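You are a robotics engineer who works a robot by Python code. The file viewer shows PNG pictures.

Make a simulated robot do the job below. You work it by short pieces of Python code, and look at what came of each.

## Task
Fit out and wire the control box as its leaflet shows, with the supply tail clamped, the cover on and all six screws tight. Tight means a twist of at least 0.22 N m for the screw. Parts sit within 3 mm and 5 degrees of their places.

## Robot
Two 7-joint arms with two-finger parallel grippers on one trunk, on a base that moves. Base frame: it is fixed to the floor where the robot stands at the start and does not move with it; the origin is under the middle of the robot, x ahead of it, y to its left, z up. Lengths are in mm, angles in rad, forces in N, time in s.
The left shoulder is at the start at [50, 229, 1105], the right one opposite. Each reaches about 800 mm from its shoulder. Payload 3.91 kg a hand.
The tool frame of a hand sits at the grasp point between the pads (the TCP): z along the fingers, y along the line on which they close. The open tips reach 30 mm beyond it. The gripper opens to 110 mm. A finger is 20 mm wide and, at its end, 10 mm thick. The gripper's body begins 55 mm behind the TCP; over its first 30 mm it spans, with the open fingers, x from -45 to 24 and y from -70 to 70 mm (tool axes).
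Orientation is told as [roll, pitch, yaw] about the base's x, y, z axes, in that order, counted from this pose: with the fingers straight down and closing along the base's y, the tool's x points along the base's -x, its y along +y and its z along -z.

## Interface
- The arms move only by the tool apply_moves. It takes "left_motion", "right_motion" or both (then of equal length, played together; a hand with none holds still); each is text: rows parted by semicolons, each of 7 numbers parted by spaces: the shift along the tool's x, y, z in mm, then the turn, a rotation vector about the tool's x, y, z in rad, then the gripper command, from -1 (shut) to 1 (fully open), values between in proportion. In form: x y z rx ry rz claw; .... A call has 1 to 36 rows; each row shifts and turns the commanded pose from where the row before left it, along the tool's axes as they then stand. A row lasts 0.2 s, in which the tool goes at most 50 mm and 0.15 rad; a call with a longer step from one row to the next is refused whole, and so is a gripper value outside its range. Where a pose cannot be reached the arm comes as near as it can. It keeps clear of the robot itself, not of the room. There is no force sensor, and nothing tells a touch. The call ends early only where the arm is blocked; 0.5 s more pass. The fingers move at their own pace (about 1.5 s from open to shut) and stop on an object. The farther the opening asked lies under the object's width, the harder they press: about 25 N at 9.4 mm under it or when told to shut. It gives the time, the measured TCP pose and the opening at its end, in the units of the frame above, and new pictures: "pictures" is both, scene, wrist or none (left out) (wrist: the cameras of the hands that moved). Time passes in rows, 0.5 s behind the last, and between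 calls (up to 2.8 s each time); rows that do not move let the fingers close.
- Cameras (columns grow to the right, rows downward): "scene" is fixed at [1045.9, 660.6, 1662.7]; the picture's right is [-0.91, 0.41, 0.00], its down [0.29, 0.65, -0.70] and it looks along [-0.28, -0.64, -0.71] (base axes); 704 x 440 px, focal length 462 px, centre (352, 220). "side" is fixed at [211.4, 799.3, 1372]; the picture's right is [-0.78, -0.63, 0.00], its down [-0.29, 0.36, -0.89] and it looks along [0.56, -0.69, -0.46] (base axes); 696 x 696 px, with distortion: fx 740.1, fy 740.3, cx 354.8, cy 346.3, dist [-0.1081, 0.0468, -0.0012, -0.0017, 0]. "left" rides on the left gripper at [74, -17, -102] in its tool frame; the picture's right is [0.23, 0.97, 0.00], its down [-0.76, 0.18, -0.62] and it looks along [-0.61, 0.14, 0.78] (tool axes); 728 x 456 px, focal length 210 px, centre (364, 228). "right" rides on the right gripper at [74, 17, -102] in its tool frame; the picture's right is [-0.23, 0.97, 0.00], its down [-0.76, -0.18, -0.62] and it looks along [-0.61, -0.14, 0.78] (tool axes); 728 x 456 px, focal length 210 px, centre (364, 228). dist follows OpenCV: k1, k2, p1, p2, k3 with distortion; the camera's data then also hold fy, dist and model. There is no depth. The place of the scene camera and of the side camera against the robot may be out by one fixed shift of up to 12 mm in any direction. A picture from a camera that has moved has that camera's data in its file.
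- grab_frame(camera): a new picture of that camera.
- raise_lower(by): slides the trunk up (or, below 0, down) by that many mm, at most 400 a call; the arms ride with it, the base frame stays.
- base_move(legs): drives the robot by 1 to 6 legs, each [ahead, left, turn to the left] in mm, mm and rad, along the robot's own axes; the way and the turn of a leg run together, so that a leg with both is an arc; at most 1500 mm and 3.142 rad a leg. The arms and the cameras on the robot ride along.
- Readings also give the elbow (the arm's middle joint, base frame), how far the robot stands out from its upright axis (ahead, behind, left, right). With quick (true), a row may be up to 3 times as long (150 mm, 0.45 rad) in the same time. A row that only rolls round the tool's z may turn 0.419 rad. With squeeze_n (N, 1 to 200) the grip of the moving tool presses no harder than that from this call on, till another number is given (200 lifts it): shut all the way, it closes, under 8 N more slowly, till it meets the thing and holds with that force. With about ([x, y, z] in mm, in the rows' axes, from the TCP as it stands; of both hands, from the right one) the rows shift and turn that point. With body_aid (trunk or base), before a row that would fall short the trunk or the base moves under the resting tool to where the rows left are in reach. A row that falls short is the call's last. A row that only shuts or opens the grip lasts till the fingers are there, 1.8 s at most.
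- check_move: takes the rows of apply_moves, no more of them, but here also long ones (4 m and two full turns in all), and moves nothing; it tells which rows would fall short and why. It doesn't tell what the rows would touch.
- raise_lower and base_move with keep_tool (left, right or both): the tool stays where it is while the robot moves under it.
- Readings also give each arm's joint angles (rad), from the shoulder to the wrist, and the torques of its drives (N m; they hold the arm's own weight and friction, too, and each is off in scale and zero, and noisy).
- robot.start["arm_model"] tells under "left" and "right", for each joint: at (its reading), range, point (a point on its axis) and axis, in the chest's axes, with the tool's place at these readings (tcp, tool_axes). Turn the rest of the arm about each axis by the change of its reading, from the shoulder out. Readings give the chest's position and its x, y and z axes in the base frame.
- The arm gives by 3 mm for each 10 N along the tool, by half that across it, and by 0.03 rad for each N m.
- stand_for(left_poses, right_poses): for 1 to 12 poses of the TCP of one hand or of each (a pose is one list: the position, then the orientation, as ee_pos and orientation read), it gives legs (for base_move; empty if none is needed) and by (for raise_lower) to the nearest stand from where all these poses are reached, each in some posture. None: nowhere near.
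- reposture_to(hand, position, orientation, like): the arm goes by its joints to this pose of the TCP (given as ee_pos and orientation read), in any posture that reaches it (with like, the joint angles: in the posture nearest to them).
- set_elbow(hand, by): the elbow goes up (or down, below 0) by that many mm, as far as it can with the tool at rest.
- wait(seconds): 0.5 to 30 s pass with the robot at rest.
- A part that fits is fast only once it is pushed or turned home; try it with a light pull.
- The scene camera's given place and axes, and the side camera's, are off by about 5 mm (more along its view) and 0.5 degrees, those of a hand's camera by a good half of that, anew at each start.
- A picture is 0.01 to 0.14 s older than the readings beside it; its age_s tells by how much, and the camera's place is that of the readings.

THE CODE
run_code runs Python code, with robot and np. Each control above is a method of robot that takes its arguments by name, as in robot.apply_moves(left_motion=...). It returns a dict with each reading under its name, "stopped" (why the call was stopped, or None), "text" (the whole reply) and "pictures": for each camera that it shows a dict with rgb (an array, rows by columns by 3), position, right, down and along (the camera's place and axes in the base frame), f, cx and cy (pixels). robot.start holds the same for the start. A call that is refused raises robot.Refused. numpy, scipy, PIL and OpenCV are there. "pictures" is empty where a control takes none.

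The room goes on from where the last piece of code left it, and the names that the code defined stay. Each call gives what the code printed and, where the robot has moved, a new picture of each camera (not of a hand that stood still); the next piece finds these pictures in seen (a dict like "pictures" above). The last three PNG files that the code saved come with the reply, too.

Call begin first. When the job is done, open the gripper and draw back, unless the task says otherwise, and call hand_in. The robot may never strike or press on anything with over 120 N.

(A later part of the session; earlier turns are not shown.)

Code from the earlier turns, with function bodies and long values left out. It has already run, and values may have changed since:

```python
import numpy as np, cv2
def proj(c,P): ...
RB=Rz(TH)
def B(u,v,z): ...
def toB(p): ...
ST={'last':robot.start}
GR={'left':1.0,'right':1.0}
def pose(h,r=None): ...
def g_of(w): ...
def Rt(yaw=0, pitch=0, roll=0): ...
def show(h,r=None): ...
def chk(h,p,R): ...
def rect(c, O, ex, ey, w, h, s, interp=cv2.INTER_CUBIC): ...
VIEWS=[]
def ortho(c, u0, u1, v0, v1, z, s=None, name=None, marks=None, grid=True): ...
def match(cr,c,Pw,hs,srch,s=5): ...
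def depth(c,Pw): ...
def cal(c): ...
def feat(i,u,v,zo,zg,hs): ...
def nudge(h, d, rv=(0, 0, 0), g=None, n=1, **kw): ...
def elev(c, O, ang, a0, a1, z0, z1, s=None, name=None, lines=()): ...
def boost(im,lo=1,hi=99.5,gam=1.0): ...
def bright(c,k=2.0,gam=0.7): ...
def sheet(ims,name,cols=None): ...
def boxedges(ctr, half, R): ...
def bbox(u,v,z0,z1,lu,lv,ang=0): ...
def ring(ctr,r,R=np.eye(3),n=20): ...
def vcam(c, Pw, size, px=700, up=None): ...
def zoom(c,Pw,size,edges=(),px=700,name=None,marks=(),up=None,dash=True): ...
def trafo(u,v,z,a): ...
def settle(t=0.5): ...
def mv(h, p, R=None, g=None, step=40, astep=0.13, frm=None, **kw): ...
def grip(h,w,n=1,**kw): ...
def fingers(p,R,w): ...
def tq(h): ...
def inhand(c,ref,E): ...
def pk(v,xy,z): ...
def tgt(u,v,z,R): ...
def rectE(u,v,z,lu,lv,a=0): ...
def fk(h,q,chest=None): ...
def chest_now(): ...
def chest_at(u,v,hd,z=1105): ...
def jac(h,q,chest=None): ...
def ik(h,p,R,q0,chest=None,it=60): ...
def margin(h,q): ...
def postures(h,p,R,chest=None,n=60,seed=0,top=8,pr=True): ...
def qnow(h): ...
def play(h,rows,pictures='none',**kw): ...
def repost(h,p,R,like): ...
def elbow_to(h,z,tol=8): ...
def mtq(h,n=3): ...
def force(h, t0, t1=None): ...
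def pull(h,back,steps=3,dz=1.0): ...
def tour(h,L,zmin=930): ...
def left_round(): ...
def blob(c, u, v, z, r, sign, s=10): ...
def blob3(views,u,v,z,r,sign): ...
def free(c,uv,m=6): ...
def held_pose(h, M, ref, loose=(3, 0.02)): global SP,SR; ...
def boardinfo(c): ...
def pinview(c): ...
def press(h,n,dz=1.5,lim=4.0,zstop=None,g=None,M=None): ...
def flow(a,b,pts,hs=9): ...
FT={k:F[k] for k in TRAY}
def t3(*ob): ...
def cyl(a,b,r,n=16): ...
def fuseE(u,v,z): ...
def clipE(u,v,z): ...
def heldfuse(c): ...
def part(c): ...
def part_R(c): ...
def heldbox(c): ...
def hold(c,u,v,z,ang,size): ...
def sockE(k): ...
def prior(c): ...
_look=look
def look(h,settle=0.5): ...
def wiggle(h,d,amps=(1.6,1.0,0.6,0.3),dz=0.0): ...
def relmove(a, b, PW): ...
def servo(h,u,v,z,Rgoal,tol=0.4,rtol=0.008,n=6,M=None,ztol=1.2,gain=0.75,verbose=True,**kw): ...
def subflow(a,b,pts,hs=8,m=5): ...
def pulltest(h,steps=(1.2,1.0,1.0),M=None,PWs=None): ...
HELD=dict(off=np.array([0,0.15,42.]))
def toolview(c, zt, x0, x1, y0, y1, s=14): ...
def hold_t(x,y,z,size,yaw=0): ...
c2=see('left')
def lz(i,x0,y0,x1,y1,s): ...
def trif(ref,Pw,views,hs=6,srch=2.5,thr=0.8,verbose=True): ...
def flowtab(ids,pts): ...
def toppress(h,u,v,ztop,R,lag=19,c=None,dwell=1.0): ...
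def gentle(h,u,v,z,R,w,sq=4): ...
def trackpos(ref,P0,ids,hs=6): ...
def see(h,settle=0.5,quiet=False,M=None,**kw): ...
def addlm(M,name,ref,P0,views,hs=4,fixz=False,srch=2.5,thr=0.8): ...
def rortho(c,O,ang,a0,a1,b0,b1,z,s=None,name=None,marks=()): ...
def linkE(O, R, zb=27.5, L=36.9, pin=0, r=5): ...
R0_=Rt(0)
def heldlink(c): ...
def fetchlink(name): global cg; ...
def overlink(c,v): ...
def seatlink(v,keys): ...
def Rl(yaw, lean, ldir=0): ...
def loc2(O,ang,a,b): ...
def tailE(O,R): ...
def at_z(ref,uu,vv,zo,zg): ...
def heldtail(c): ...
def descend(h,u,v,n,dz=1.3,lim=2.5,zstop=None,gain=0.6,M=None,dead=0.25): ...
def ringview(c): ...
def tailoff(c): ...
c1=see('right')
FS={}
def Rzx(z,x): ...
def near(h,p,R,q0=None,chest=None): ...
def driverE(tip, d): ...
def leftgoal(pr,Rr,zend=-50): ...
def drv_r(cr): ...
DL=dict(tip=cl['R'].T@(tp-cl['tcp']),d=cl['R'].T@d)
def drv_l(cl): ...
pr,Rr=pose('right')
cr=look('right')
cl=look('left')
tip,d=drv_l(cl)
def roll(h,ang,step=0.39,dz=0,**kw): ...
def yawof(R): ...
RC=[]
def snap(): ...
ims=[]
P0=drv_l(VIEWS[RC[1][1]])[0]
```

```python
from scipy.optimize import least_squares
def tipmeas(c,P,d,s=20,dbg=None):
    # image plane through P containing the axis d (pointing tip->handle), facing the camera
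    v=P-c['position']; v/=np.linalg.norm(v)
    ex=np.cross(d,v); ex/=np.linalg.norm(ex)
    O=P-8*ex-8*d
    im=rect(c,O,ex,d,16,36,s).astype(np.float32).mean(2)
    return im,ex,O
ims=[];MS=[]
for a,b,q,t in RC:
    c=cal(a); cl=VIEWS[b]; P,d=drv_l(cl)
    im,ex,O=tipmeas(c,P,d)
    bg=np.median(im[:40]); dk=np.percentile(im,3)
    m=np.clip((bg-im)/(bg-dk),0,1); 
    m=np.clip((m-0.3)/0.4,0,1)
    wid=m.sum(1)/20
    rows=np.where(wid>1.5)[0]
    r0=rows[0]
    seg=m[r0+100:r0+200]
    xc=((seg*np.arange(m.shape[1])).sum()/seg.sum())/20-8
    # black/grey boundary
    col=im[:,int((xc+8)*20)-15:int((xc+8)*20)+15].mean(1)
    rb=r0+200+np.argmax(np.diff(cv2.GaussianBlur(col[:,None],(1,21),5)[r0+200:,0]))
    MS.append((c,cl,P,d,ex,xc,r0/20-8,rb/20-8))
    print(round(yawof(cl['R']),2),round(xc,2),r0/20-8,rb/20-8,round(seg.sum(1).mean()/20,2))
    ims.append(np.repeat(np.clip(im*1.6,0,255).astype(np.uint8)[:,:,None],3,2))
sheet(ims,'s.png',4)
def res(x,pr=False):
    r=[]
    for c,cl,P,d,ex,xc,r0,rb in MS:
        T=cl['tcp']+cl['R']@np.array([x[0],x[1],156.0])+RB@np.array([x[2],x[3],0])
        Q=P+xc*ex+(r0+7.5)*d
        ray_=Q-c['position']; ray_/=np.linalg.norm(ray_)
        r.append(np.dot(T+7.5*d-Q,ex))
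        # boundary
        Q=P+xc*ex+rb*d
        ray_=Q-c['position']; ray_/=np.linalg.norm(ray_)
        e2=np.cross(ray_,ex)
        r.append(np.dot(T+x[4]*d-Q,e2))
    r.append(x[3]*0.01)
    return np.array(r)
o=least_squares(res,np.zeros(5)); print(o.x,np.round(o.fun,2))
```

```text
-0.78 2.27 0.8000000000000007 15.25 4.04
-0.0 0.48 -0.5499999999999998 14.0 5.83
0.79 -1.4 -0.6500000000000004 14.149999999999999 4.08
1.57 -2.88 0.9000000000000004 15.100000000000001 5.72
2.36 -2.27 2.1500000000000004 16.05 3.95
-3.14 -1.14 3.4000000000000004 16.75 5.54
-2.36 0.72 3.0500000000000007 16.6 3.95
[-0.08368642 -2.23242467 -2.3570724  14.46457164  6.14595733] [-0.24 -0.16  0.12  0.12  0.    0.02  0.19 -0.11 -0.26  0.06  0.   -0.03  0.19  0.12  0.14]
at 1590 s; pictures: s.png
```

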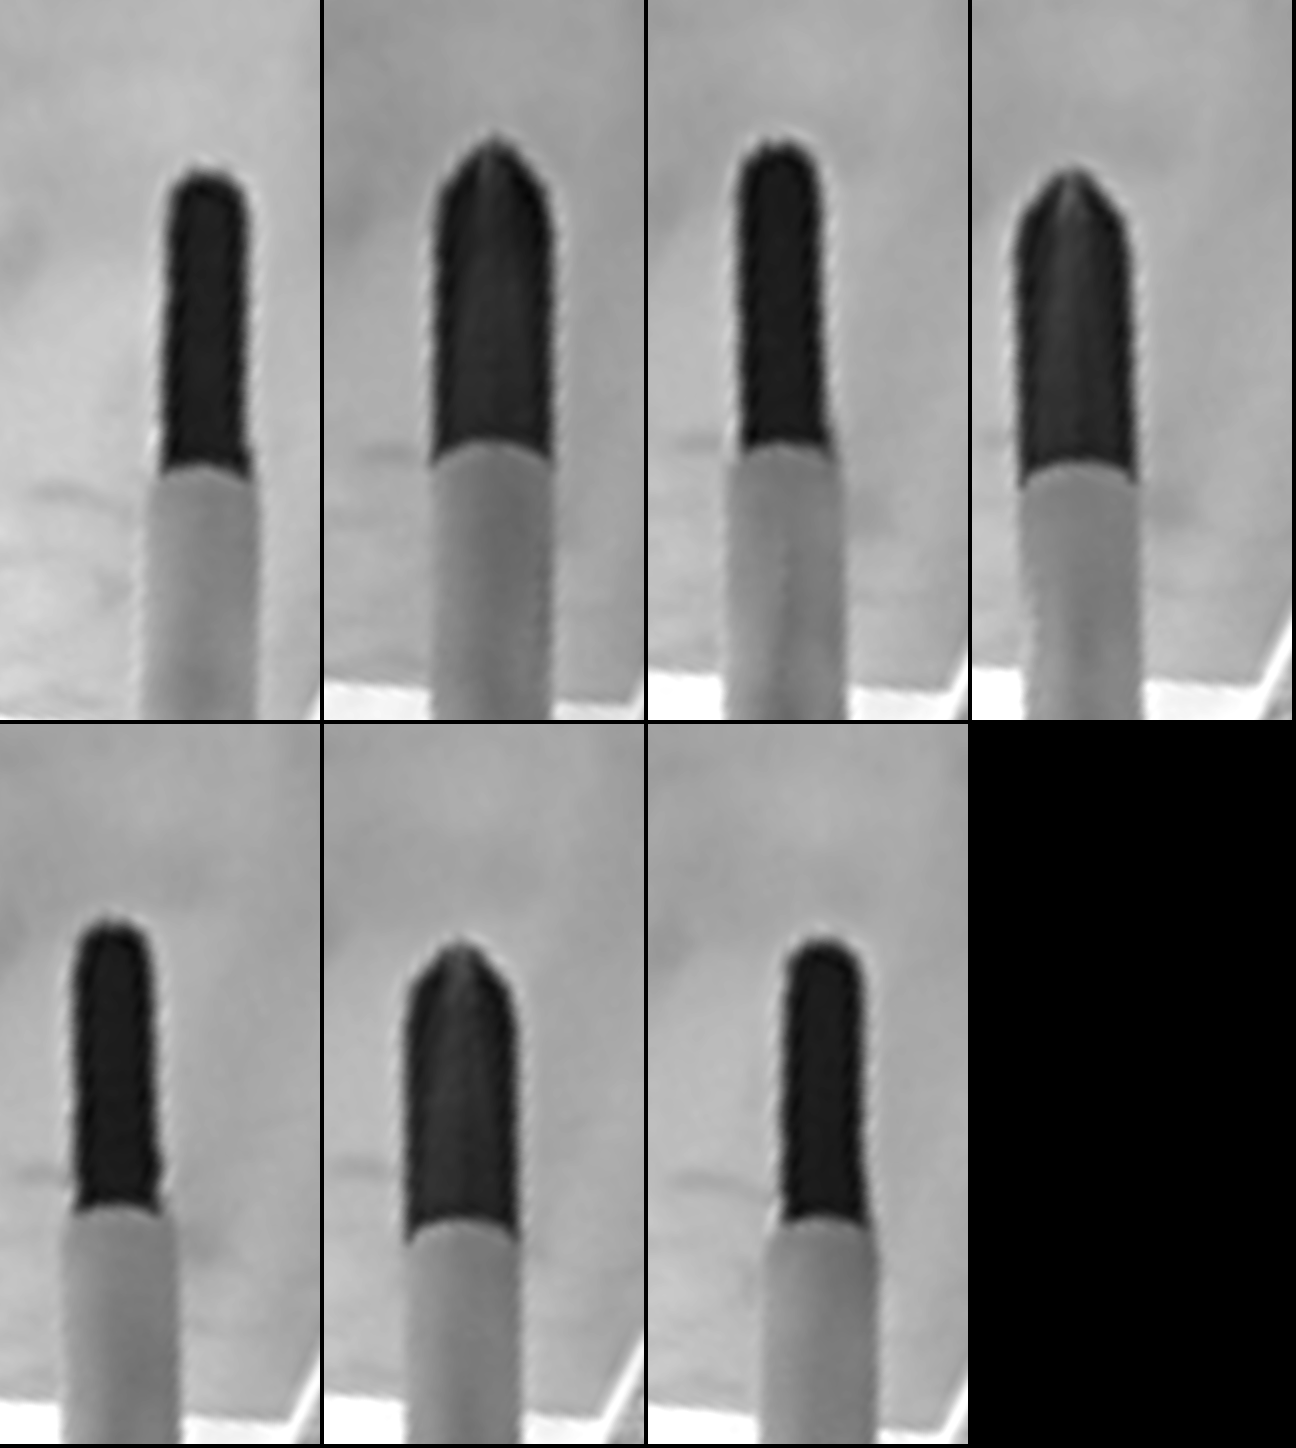

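```python
DL['tip']=np.array([-0.1,-2.23,156.0]); DL['d']=-DL['tip']/np.linalg.norm(DL['tip'])
pl,Rl_=pose('left')
mv('left',B(600,170,1130),Rl_,step=30)
show('left')
pr,Rr=pose('right')
mv('right',B(615,-60,1020),Rr)
print(chk('right',B(630,-250,1010),Rt(-np.pi/2))['text'])
mv('right',B(630,-250,1010),Rt(-np.pi/2),g=g_of(24))
mv('right',B(680,-400,1000),Rt(-0.8))
show('right')
print(chk('right',B(783.6,-457.4,930),Rt(0))['text'])
print({k:(np.round(toB(v['P']),1) if 'P' in v else None, v.get('dead')) for k,v in FS.items()})
for u,v in [(783.6,-457.4),(783.6,-527.4),(823.6,-457.4),(823.6,-527.4)]:
    near('right',B(u,v,872),Rt(0))
```

```text
left uvz [ 600.5  168.2 1131.2] ori [ 0.    -0.002 -2.356] w 29.1 q [ 2.58  0.88 -2.15  1.82 -0.94  1.68  1.58] el [ 381.  369. 1277.] t 1592.3 stop None
every row is in reach
right uvz [ 679.8 -402.1  999.2] ori [-0.006  0.001 -0.795] w 23.7 q [ 1.59  1.01 -1.35  1.69 -1.53  1.81 -1.66] el [ 444. -571. 1120.] t 1598.6 stop None
every row is in reach
{'pc1': (array([ 837.6, -442.4,  836.5]), None), 'pc2': (array([ 837.5, -542.5,  836.8]), None), 'pc3': (array([ 769.6, -442.5,  836.6]), None), 'pc4': (array([ 769.5, -542.4,  836.5]), None), 're1': (array([ 738.4, -450.8,  836.4]), None), 're2': (array([ 738.2, -494.8,  836.5]), None), 'rn1': (array([ 529.1, -451. ,  836.2]), None), 'rn2': (array([ 529. , -494.8,  837. ]), None), 'tipb': (array([ 720.2, -473.4,  838.5]), None), 'hole': (array([ 545.7, -470.3,  861.6]), None), 'c1': (array([ 841. , -287.7,  842.7]), None), 'c2': (array([ 785.1, -287.7,  842.9]), None), 'c3': (array([ 841.2, -397.8,  842.6]), None), 'h1': (array([ 831.2, -383. ,  842.6]), None), 'h2': (array([ 831. , -342.7,  842.5]), None), 'h4': (array([ 794.4, -383. ,  842.6]), None), 'h5': (array([ 794.1, -343.2,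  842.5]), None)}
  q [ 1.42  0.79 -1.44  1.08 -1.67  1.54 -2.86] margin 0.15 elbow [ 490. -523. 1074.] wrist [ 784. -457. 1062.]
  none
  none
  none
at 1599 s; pictures: scene, right, left, side
```

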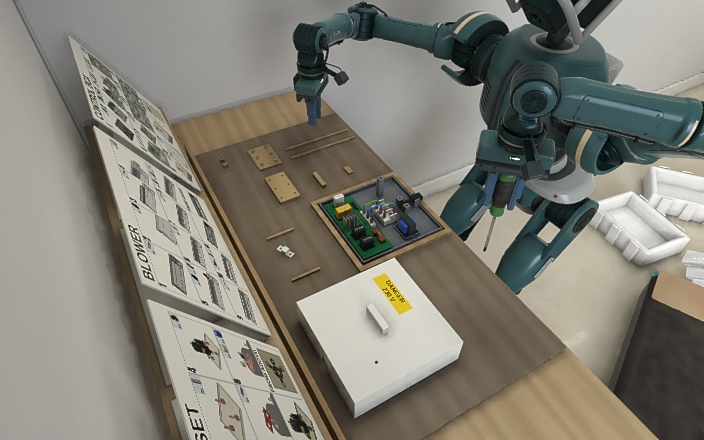

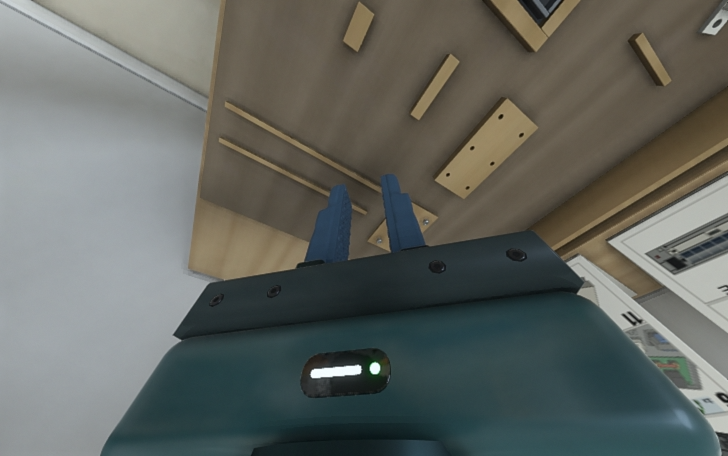

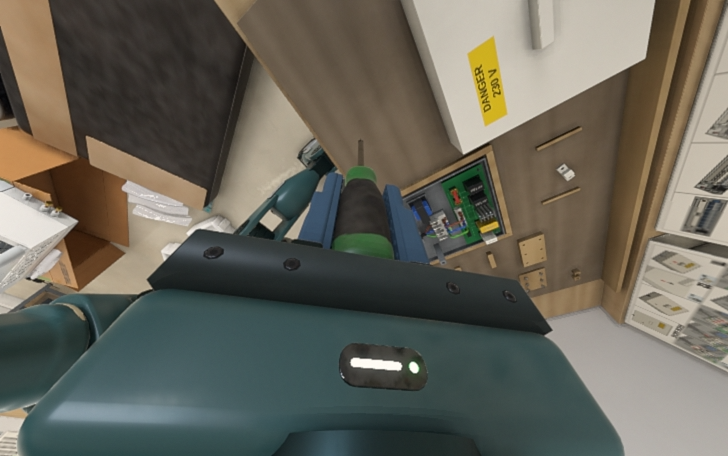

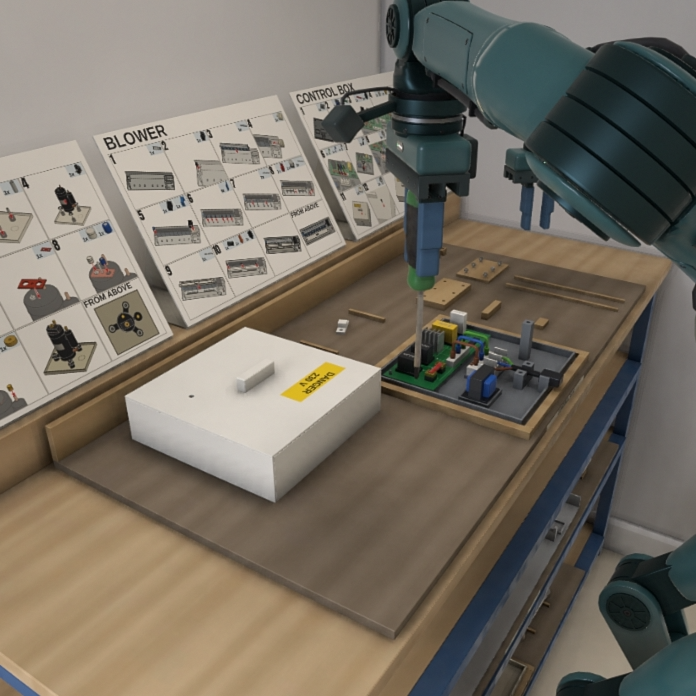

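```python
FS['tipb']['dead']=True; FS['hole']['dead']=True
Rs=Rt(-0.4)
for u,v in [(783.6,-457.4),(783.6,-527.4),(823.6,-457.4),(823.6,-527.4)]:
    near('right',B(u,v,872),Rs)
mv('right',B(783.6,-457.4,930),Rs,g=g_of(30))
c1=see('right',M=FS)
mv('right',B(783.6,-457.4,890),Rs,frm=c1)
c2=see('right',M=FS)
ims=[ortho(bright(cal(c['id']),1.3,0.9),770,800,-472,-442,845,s=22,marks=[(783.6,-457.4)]) for c in (c1,c2)]
ims.append(zoom(cal(c2['id']),B(783.6,-492.4,842),24,[],660))
sheet(ims,'s.png',3)
```

```text
q [ 1.42  0.79 -1.44  1.08 -1.68  1.54 -2.46] margin 0.47 elbow [ 490. -523. 1074.] wrist [ 784. -457. 1062.]
  q [ 1.42  0.83 -1.43  0.91 -1.67  1.53 -2.66] margin 0.34 elbow [ 483. -531. 1076.] wrist [ 784. -527. 1062.]
  q [ 1.44  0.61 -1.44  0.75 -1.69  1.53 -2.61] margin 0.39 elbow [ 524. -478. 1076.] wrist [ 824. -457. 1062.]
  q [ 1.46  0.58 -1.43  0.46 -1.68  1.52 -2.87] margin 0.13 elbow [ 529. -470. 1079.] wrist [ 824. -527. 1062.]
Traceback (most recent call last):
  File "code196", line 6, in <module>
    c1=see('right',M=FS)
  File "code126", line 4, in see
    raw=look(h,settle)
  File "code75", line 11, in look
    c=_look(h,settle); c['woff']=WOFF[h].copy(); return c
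TypeError: 'numpy.ndarray' object is not callable
at 1601 s; pictures: scene, right, side
```

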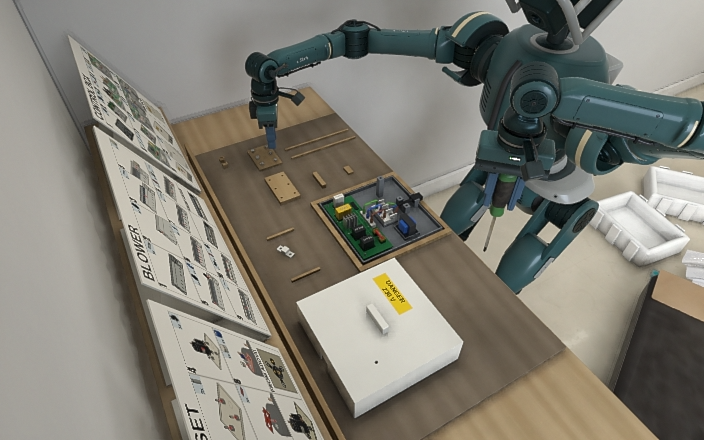

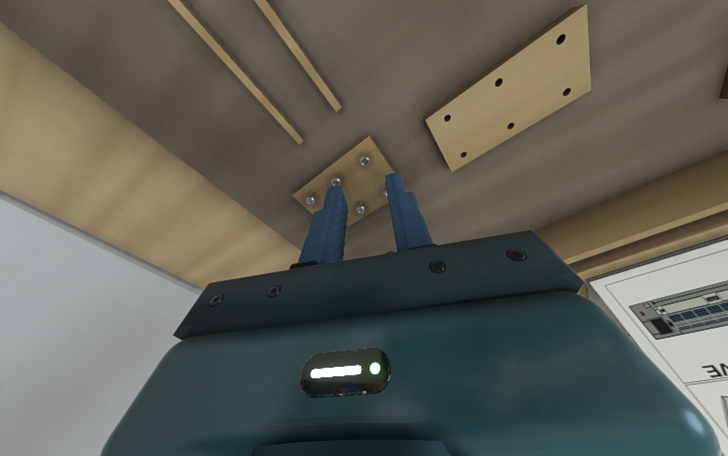

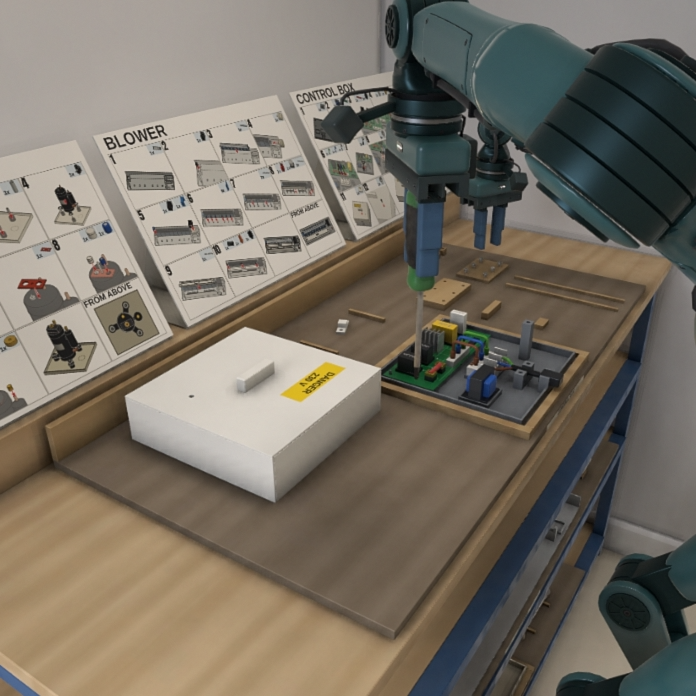

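```python
import traceback
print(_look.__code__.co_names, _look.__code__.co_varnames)
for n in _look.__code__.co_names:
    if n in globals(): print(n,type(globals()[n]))
try:
    look('right')
except Exception: traceback.print_exc()
```

```text
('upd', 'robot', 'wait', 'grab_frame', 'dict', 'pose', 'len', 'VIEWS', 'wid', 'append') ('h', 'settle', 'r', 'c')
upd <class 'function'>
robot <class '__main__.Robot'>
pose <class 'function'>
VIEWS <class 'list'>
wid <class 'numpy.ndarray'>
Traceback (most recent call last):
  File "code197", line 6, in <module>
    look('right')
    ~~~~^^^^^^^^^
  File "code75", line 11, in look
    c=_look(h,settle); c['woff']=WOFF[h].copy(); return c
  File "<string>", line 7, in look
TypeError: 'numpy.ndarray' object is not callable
at 1601 s; pictures: scene, side
```

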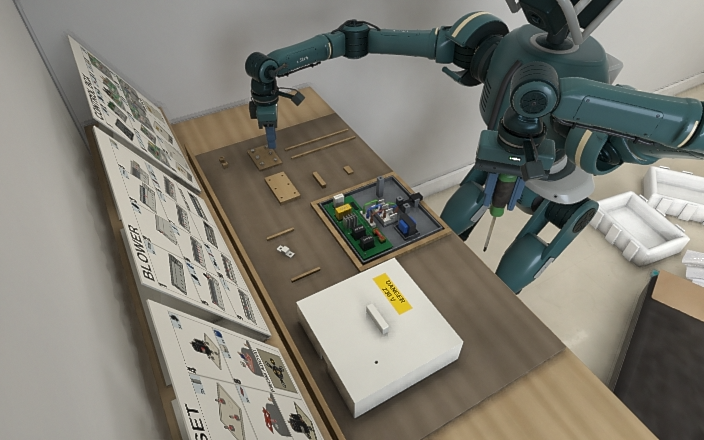

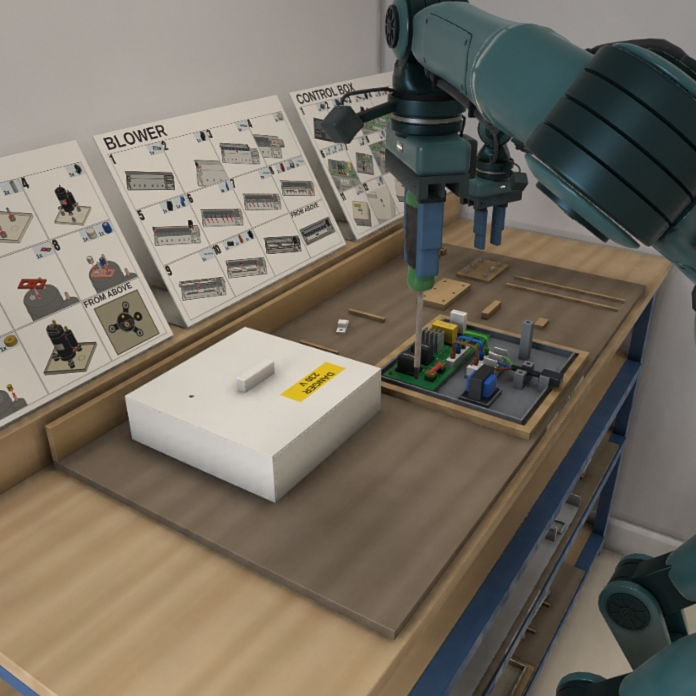

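```python
import dis,types
print(ST.keys())
for k in ST:
    if k not in('text','pictures'): print(k,str(ST[k])[:400])
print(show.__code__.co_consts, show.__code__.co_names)
ins=[i for i in dis.get_instructions(_look)]
k=[j for j,i in enumerate(ins) if i.argval=='wid'][0]
print([(i.opname,i.argval) for i in ins[k-2:k+8]])
# globals that helper functions load
used={}
for n,f in list(globals().items()):
    if isinstance(f,types.FunctionType):
        def walk(co):
            for i in dis.get_instructions(co):
                if i.opname=='LOAD_GLOBAL' and i.argval in globals(): used.setdefault(i.argval,set()).add(n)
            for cc in co.co_consts:
                if isinstance(cc,types.CodeType): walk(cc)
        walk(f.__code__)
print({k:type(globals()[k]).__name__ for k in sorted(used) if not isinstance(globals()[k],(types.FunctionType,types.ModuleType))})
print([k for k in sorted(used) if isinstance(globals()[k],(types.FunctionType))])
```

```text
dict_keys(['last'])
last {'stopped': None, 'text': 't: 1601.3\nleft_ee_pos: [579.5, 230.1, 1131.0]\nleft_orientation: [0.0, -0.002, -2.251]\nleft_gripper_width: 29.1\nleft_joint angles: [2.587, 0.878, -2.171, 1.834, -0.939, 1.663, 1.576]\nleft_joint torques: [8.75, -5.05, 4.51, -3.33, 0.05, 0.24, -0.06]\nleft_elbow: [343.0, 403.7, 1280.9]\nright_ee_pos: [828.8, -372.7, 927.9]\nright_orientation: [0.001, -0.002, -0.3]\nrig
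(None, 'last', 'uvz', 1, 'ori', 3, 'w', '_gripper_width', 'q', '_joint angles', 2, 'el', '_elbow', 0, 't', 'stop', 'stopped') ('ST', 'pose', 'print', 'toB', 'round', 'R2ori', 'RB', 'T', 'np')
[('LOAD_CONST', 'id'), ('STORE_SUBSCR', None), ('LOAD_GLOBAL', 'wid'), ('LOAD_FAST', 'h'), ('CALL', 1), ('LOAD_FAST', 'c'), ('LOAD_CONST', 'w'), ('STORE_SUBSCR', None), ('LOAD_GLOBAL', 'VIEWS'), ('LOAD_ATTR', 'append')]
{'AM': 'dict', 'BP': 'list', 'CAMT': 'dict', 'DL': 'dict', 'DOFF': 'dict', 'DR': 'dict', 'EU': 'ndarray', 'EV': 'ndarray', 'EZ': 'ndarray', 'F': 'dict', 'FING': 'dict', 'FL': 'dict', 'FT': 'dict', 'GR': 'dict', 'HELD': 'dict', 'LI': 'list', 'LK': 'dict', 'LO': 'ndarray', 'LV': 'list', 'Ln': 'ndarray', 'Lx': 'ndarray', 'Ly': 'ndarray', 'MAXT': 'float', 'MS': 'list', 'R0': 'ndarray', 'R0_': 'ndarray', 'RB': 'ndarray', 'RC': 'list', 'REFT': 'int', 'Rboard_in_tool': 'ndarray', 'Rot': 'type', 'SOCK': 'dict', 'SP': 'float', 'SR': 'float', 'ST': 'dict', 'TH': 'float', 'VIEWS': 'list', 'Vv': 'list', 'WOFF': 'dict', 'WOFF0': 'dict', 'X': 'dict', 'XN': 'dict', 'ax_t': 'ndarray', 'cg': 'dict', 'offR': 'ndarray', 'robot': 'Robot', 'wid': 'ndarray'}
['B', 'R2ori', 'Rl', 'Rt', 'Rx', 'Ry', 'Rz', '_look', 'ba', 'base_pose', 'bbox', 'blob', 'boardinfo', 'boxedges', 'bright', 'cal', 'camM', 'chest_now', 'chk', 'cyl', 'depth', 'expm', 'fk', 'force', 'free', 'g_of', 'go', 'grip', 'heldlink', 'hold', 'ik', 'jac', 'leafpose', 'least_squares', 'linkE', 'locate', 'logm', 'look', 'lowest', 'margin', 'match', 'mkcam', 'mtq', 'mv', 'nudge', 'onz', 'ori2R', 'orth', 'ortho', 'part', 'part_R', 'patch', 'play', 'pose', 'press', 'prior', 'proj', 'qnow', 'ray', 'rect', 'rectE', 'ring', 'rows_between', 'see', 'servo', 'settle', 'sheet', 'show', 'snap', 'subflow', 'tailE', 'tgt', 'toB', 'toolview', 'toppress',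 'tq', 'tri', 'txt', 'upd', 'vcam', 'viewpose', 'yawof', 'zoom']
at 1601 s; pictures: none, as the robot has not moved
```

```python
def wid(h,r=None):
    r=r or ST['last']
    return float(r[h+'_gripper_width'])
KEEP={n:f for n,f in globals().items() if isinstance(f,types.FunctionType)}
c1=see('right',M=FS)
mv('right',B(783.6,-457.4,890),Rs,frm=c1)
c2=see('right',M=FS)
ims=[ortho(bright(cal(c['id']),1.3,0.9),770,800,-472,-442,845,s=22,marks=[(783.6,-457.4)]) for c in (c1,c2)]
ims.append(zoom(cal(c2['id']),B(783.6,-492.4,842),24,[],660))
sheet(ims,'s.png',3)
```

```text
view 825 tcp [ 784.78 -458.99  928.25] ori [ 0.0021 -0.0027 -0.4058] w 29.5 lm 10/10 med 0.10 dev [ 0.04 -0.33  0.16]
view 826 tcp [ 783.22 -456.45  889.64] ori [ 0.0022 -0.0019 -0.3973] w 29.5 lm 10/10 med 0.13 dev [0.55 0.58 0.52]
at 1603 s; pictures: scene, right, side, s.png
```

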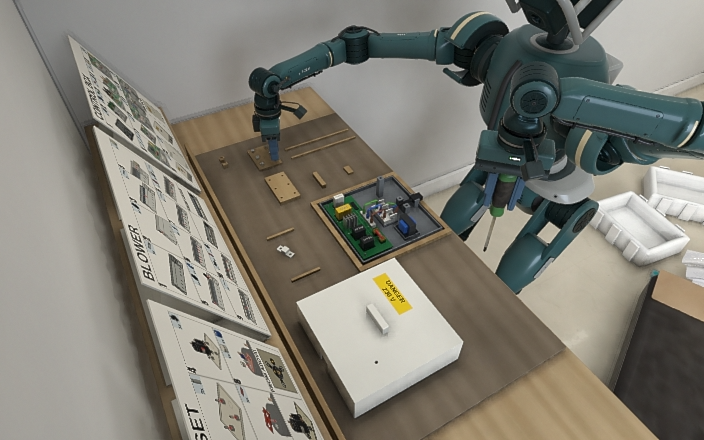

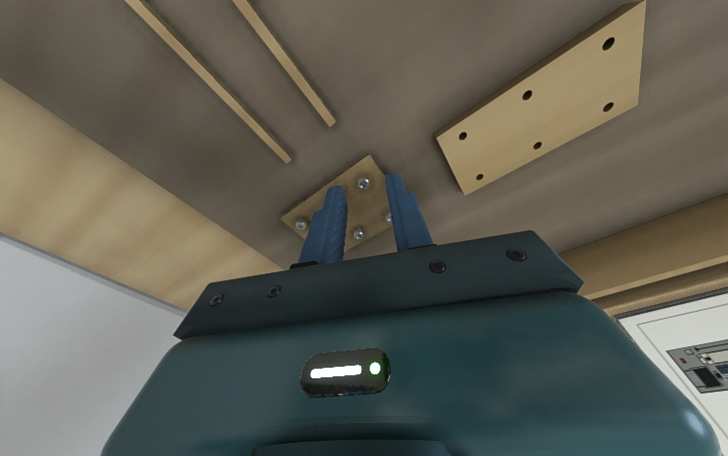

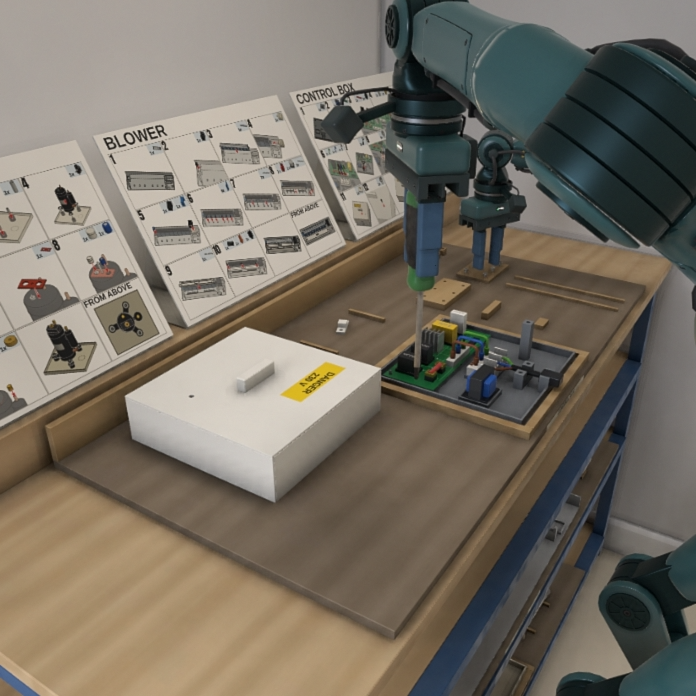

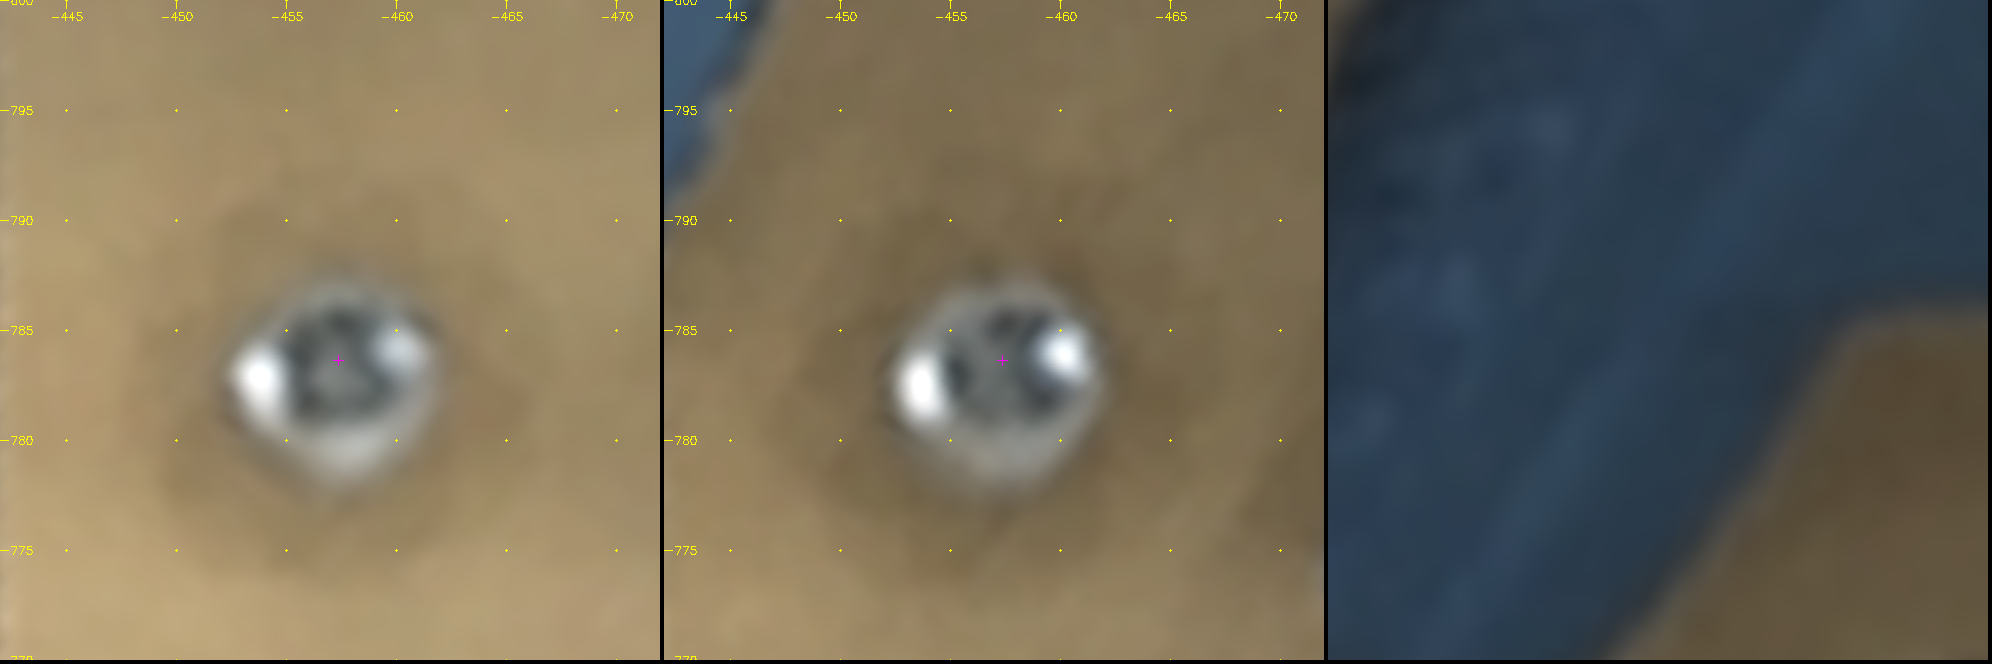

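```python
HELD.clear(); hold_t(0,0,0,(1,1,1))
grip('right',16)
c=servo('right',783.5,-457.3,880,Rs,tol=0.4,M=FS)
c=servo('right',783.5,-457.3,872.2,Rs,tol=0.3,ztol=0.4,M=FS)
print(type(c))
sheet([zoom(cal(c['id']),B(783.6,-457.4,843),40,[fingers(c['tcp'],c['R'],16)],660),toolview(cal(c['id']),29,-15,15,-15,15,22)],'s.png',2)
```

```text
servo it 5 err [ 0.07 -0.94  0.2 ] [ 0.      0.0026 -0.0022] lm 9/9 med 0.07 dev [-0.67 -0.59 -0.75]
  servo it 3 err [ 0.18 -0.16 -0.4 ] [-0.0004  0.0027 -0.0022] lm 9/9 med 0.06 dev [ 0.14 -0.63 -0.  ]
<class 'dict'>
at 1613 s; pictures: scene, right, side, s.png
```

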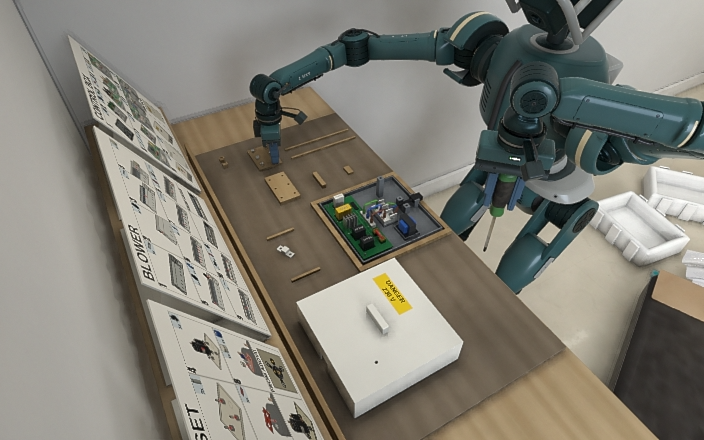

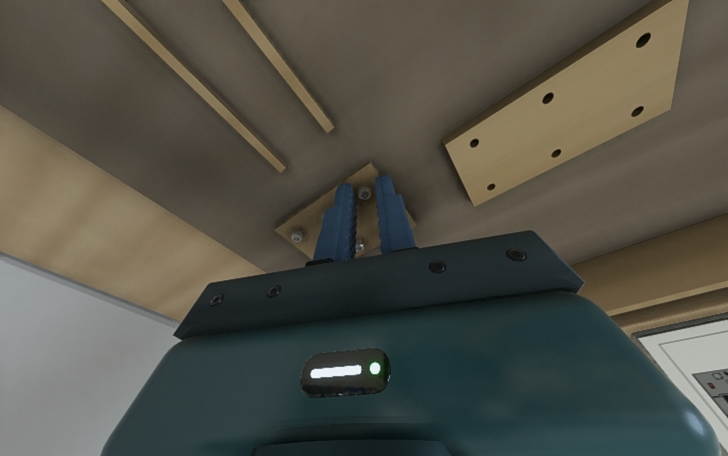

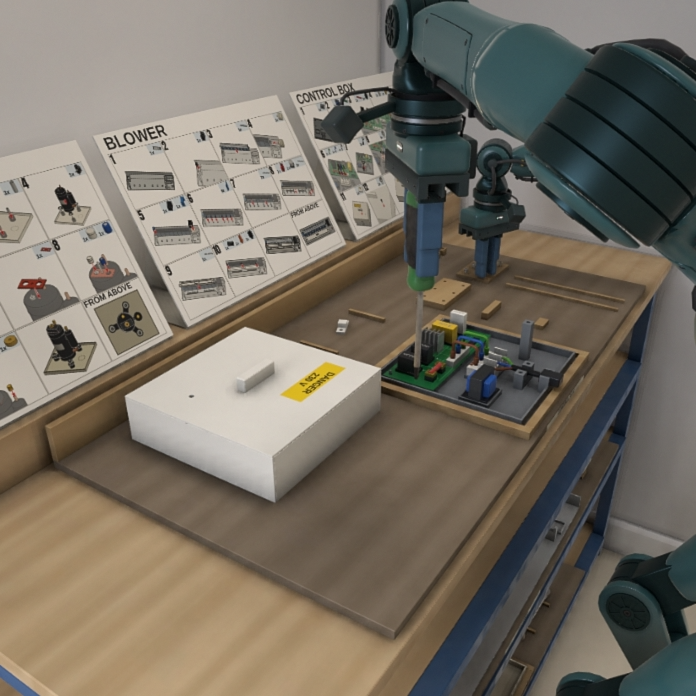

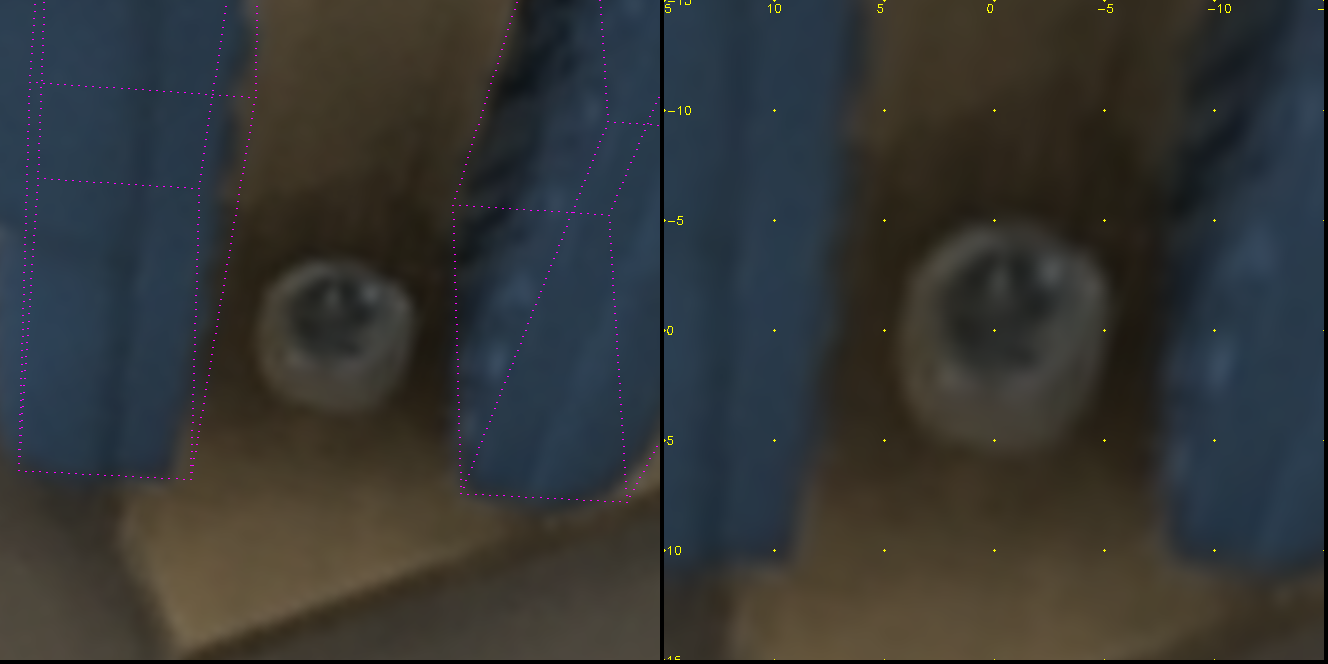

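```python
grip('right',0,squeeze_n=15)
cg1=see('right',M=FS)
nudge('right',(0,0,5),n=2); cg2=see('right',M=FS)
nudge('right',(0,0,25),n=3); cg3=see('right',M=FS)
sheet([toolview(bright(cal(c['id']),1.6,0.8),29,-12,16,-14,14,22) for c in (cg1,cg2,cg3)],'s.png',3)
```

```text
view 838 tcp [ 783.3  -457.37  872.61] ori [ 0.0009 -0.0022 -0.3978] w 7.6 lm 9/9 med 0.10 dev [ 0.15 -0.69 -0.05]
view 839 tcp [ 783.87 -457.38  876.92] ori [ 0.0007 -0.001  -0.3975] w 7.6 lm 9/9 med 0.07 dev [-0.17 -1.01  0.56]
view 840 tcp [ 783.05 -456.96  902.92] ori [ 0.0008 -0.0009 -0.3979] w 7.6 lm 10/10 med 0.10 dev [ 0.12 -0.42 -0.71]
at 1617 s; pictures: scene, right, side, s.png
```

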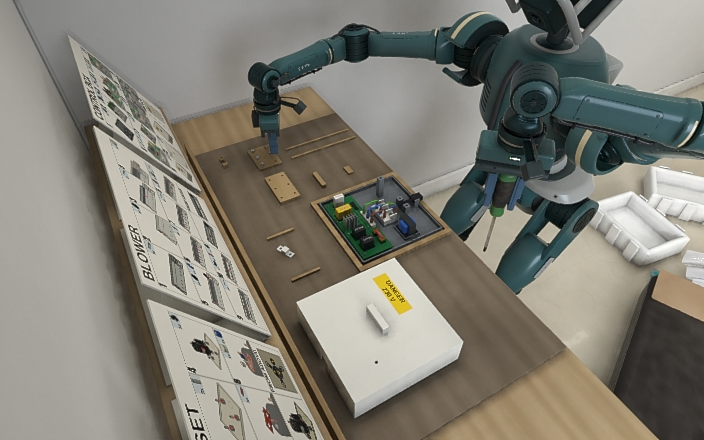

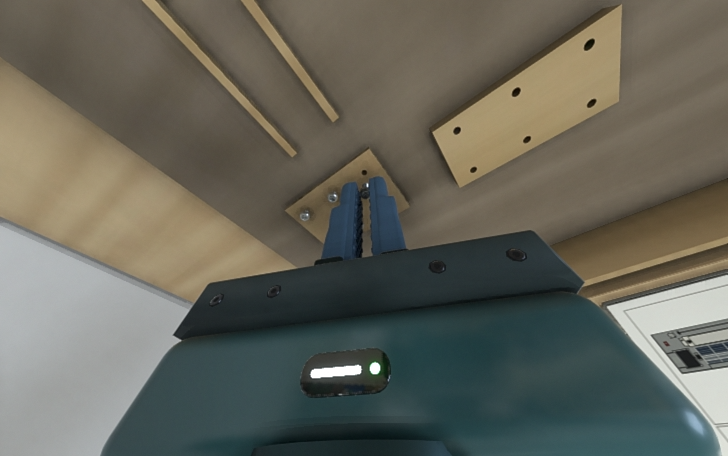

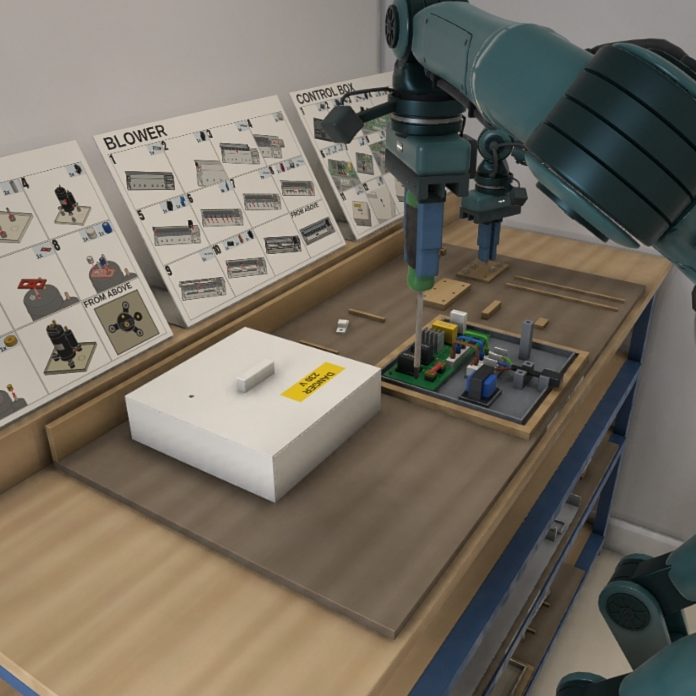

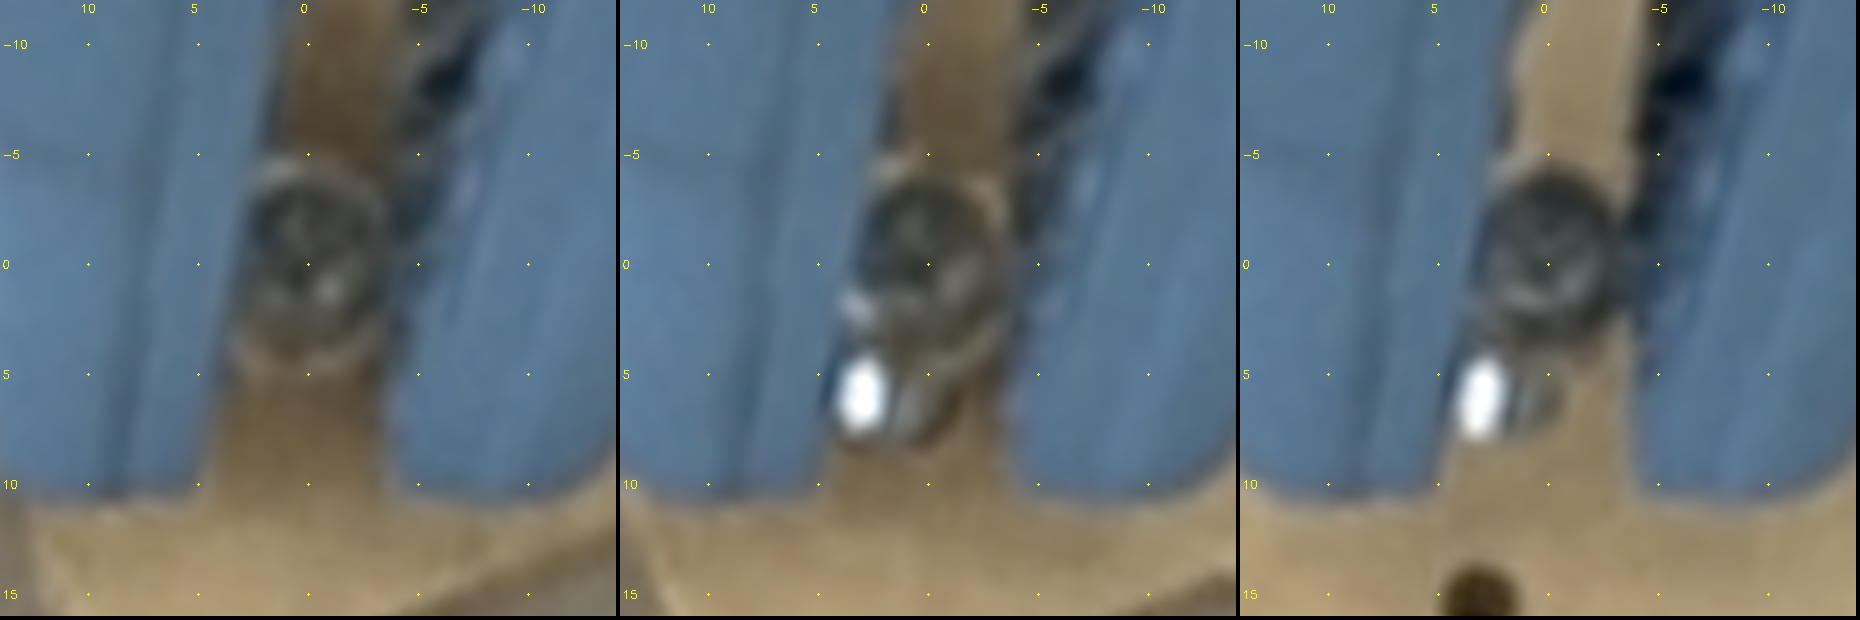

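```python
hold_t(0,0.15,41.6,(5,5,1))
mv('right',B(760,-430,960),Rs)
mv('right',B(640,-200,965),Rt(-0.1))
mv('right',B(625.8,-103.75,935),R0_)
c=see('right')
c=servo('right',625.8,-103.75,870,R0_,tol=0.4)
print(part(c))
def scrE(c,z=41.6):
    T=c['tcp']+c['R']@np.array([0,0.15,z]); a=c['R'][:,2]
    return cyl(T,T-10*a,2.5)+cyl(T-10*a,T-14*a,4.2)
sheet([ortho(bright(cal(c['id']),1.4,0.8),605,650,-130,-85,853.9,s=16,marks=[(625.8,-103.75),(625.8,-121.8)]),toolview(bright(cal(c['id']),1.6,0.8),29,-12,20,-14,14,22)],'s.png',3)
```

```text
view 841 tcp [ 624.14 -103.3   933.12] ori [-0.0005 -0.0027  0.003 ] w 7.6 lm 13/15 med 0.30 dev [ 0.11 -0.52 -0.34]
  servo it 2 err [-0.05  0.03 -1.03] [ 0.0003  0.0019 -0.0026] lm 12/13 med 0.32 dev [-0.3   0.46 -0.03]
[ 625.85497326 -103.78239058  871.0325036 ]
at 1626 s; pictures: scene, right, side
```

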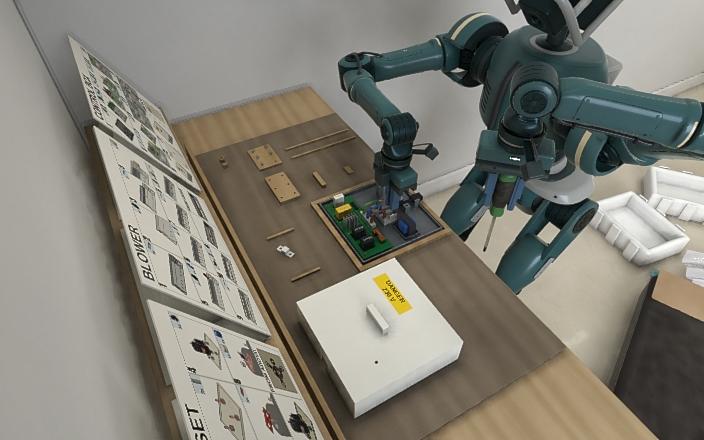

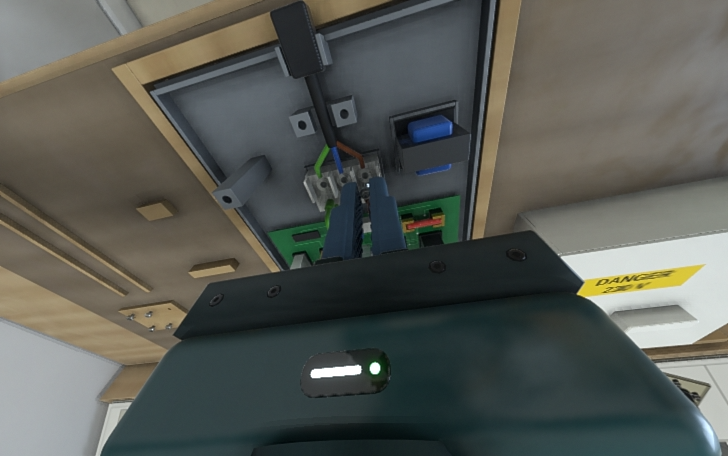

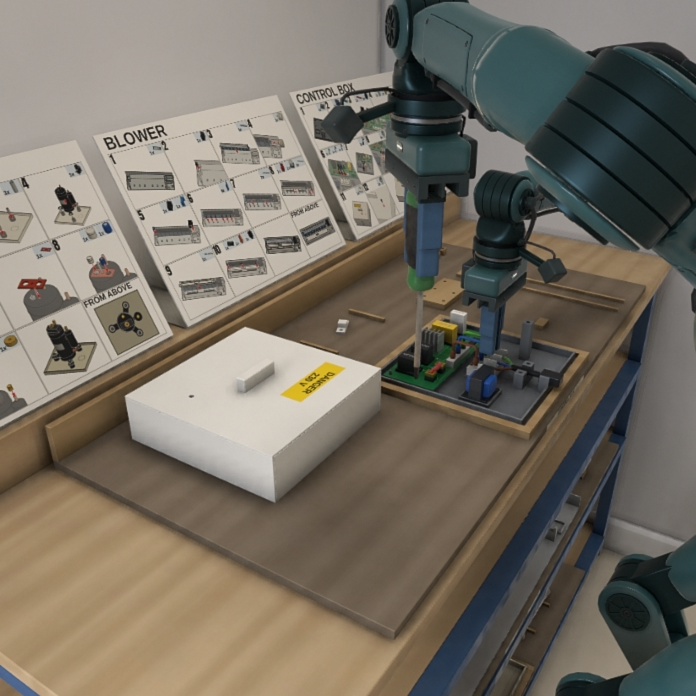

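```python
_sheet=sheet
def sheet(ims,name,cols=None):
    cols=cols or len(ims); cols=min(cols,len(ims))
    w=max(i.shape[1] for i in ims)+4
    if w*cols>1990:
        k=(1990/cols-4)/(w-4)
        ims=[cv2.resize(i,None,fx=k,fy=k,interpolation=cv2.INTER_AREA) for i in ims]
    return _sheet(ims,name,cols)
SH=[(625.8,-103.75),(625.8,-121.8),(625.8,-139.8)]
print(c['info'])
cc=cal(c['id'])
for k,f in FT.items():
    if f.get('dead'): continue
    if depth(cc,f['P'])>20:
        uv=proj(cc,f['P'])[0]
        if free(cc,uv):
            m=match(cal(f['ref']),cc,f['P'],f['hs'],2.0)
            print(k,np.round(uv,0),m if m is None else (np.round(m[0]-uv,2),np.round(m[1],2)))
sheet([ortho(bright(cal(c['id']),1.4,0.8),605,645,-150,-90,853.9,s=16,marks=SH),ortho(bright(cal(841),1.4,0.8),605,645,-150,-90,853.9,s=16,marks=SH)],'s.png',2)
```

```text
lm 12/13 med 0.32 dev [-0.3   0.46 -0.03]
post [227. 200.] (array([-0.1 , -0.25]), np.float64(0.99))
clL [345. 114.] (array([-0.07, -0.08]), np.float64(0.99))
clR [302. 125.] (array([ 0.16, -0.02]), np.float64(0.99))
p_e2 [301. 231.] (array([-0.2 ,  0.34]), np.float64(0.9))
p_e3 [429. 206.] (array([-0.05, -0.05]), np.float64(0.84))
p_ic1 [294. 238.] (array([-0.21,  0.08]), np.float64(0.91))
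p_e4 [296. 245.] (array([-0.75,  0.32]), np.float64(0.81))
f_s2 [440. 231.] (array([-0.42, -0.48]), np.float64(0.8))
f_cl1 [443. 225.] (array([-0.66,  0.24]), np.float64(0.84))
f_cl2 [444. 216.] (array([-0.05, -0.1 ]), np.float64(0.81))
f_bc [460. 195.] (array([ 1.23, -0.79]), np.float64(0.72))
Traceback (most recent call last):
  File "code203", line 18, in <module>
    print(k,np.round(uv,0),m if m is None else (np.round(m[0]-uv,2),np.round(m[1],2)))
                                                         ~~~~^~~
TypeError: unsupported operand type(s) for -: 'NoneType' and 'float'
at 1626 s; pictures: none, as the robot has not moved
```

```python
sheet([ortho(bright(cal(c['id']),1.4,0.8),605,645,-150,-90,853.9,s=16,marks=SH),ortho(bright(cal(841),1.4,0.8),605,645,-150,-90,853.9,s=16,marks=SH),toolview(bright(cal(c['id']),1.6,0.8),29,-12,20,-14,14,22)],'s.png',2)
```

```text
at 1626 s; pictures: s.png
```

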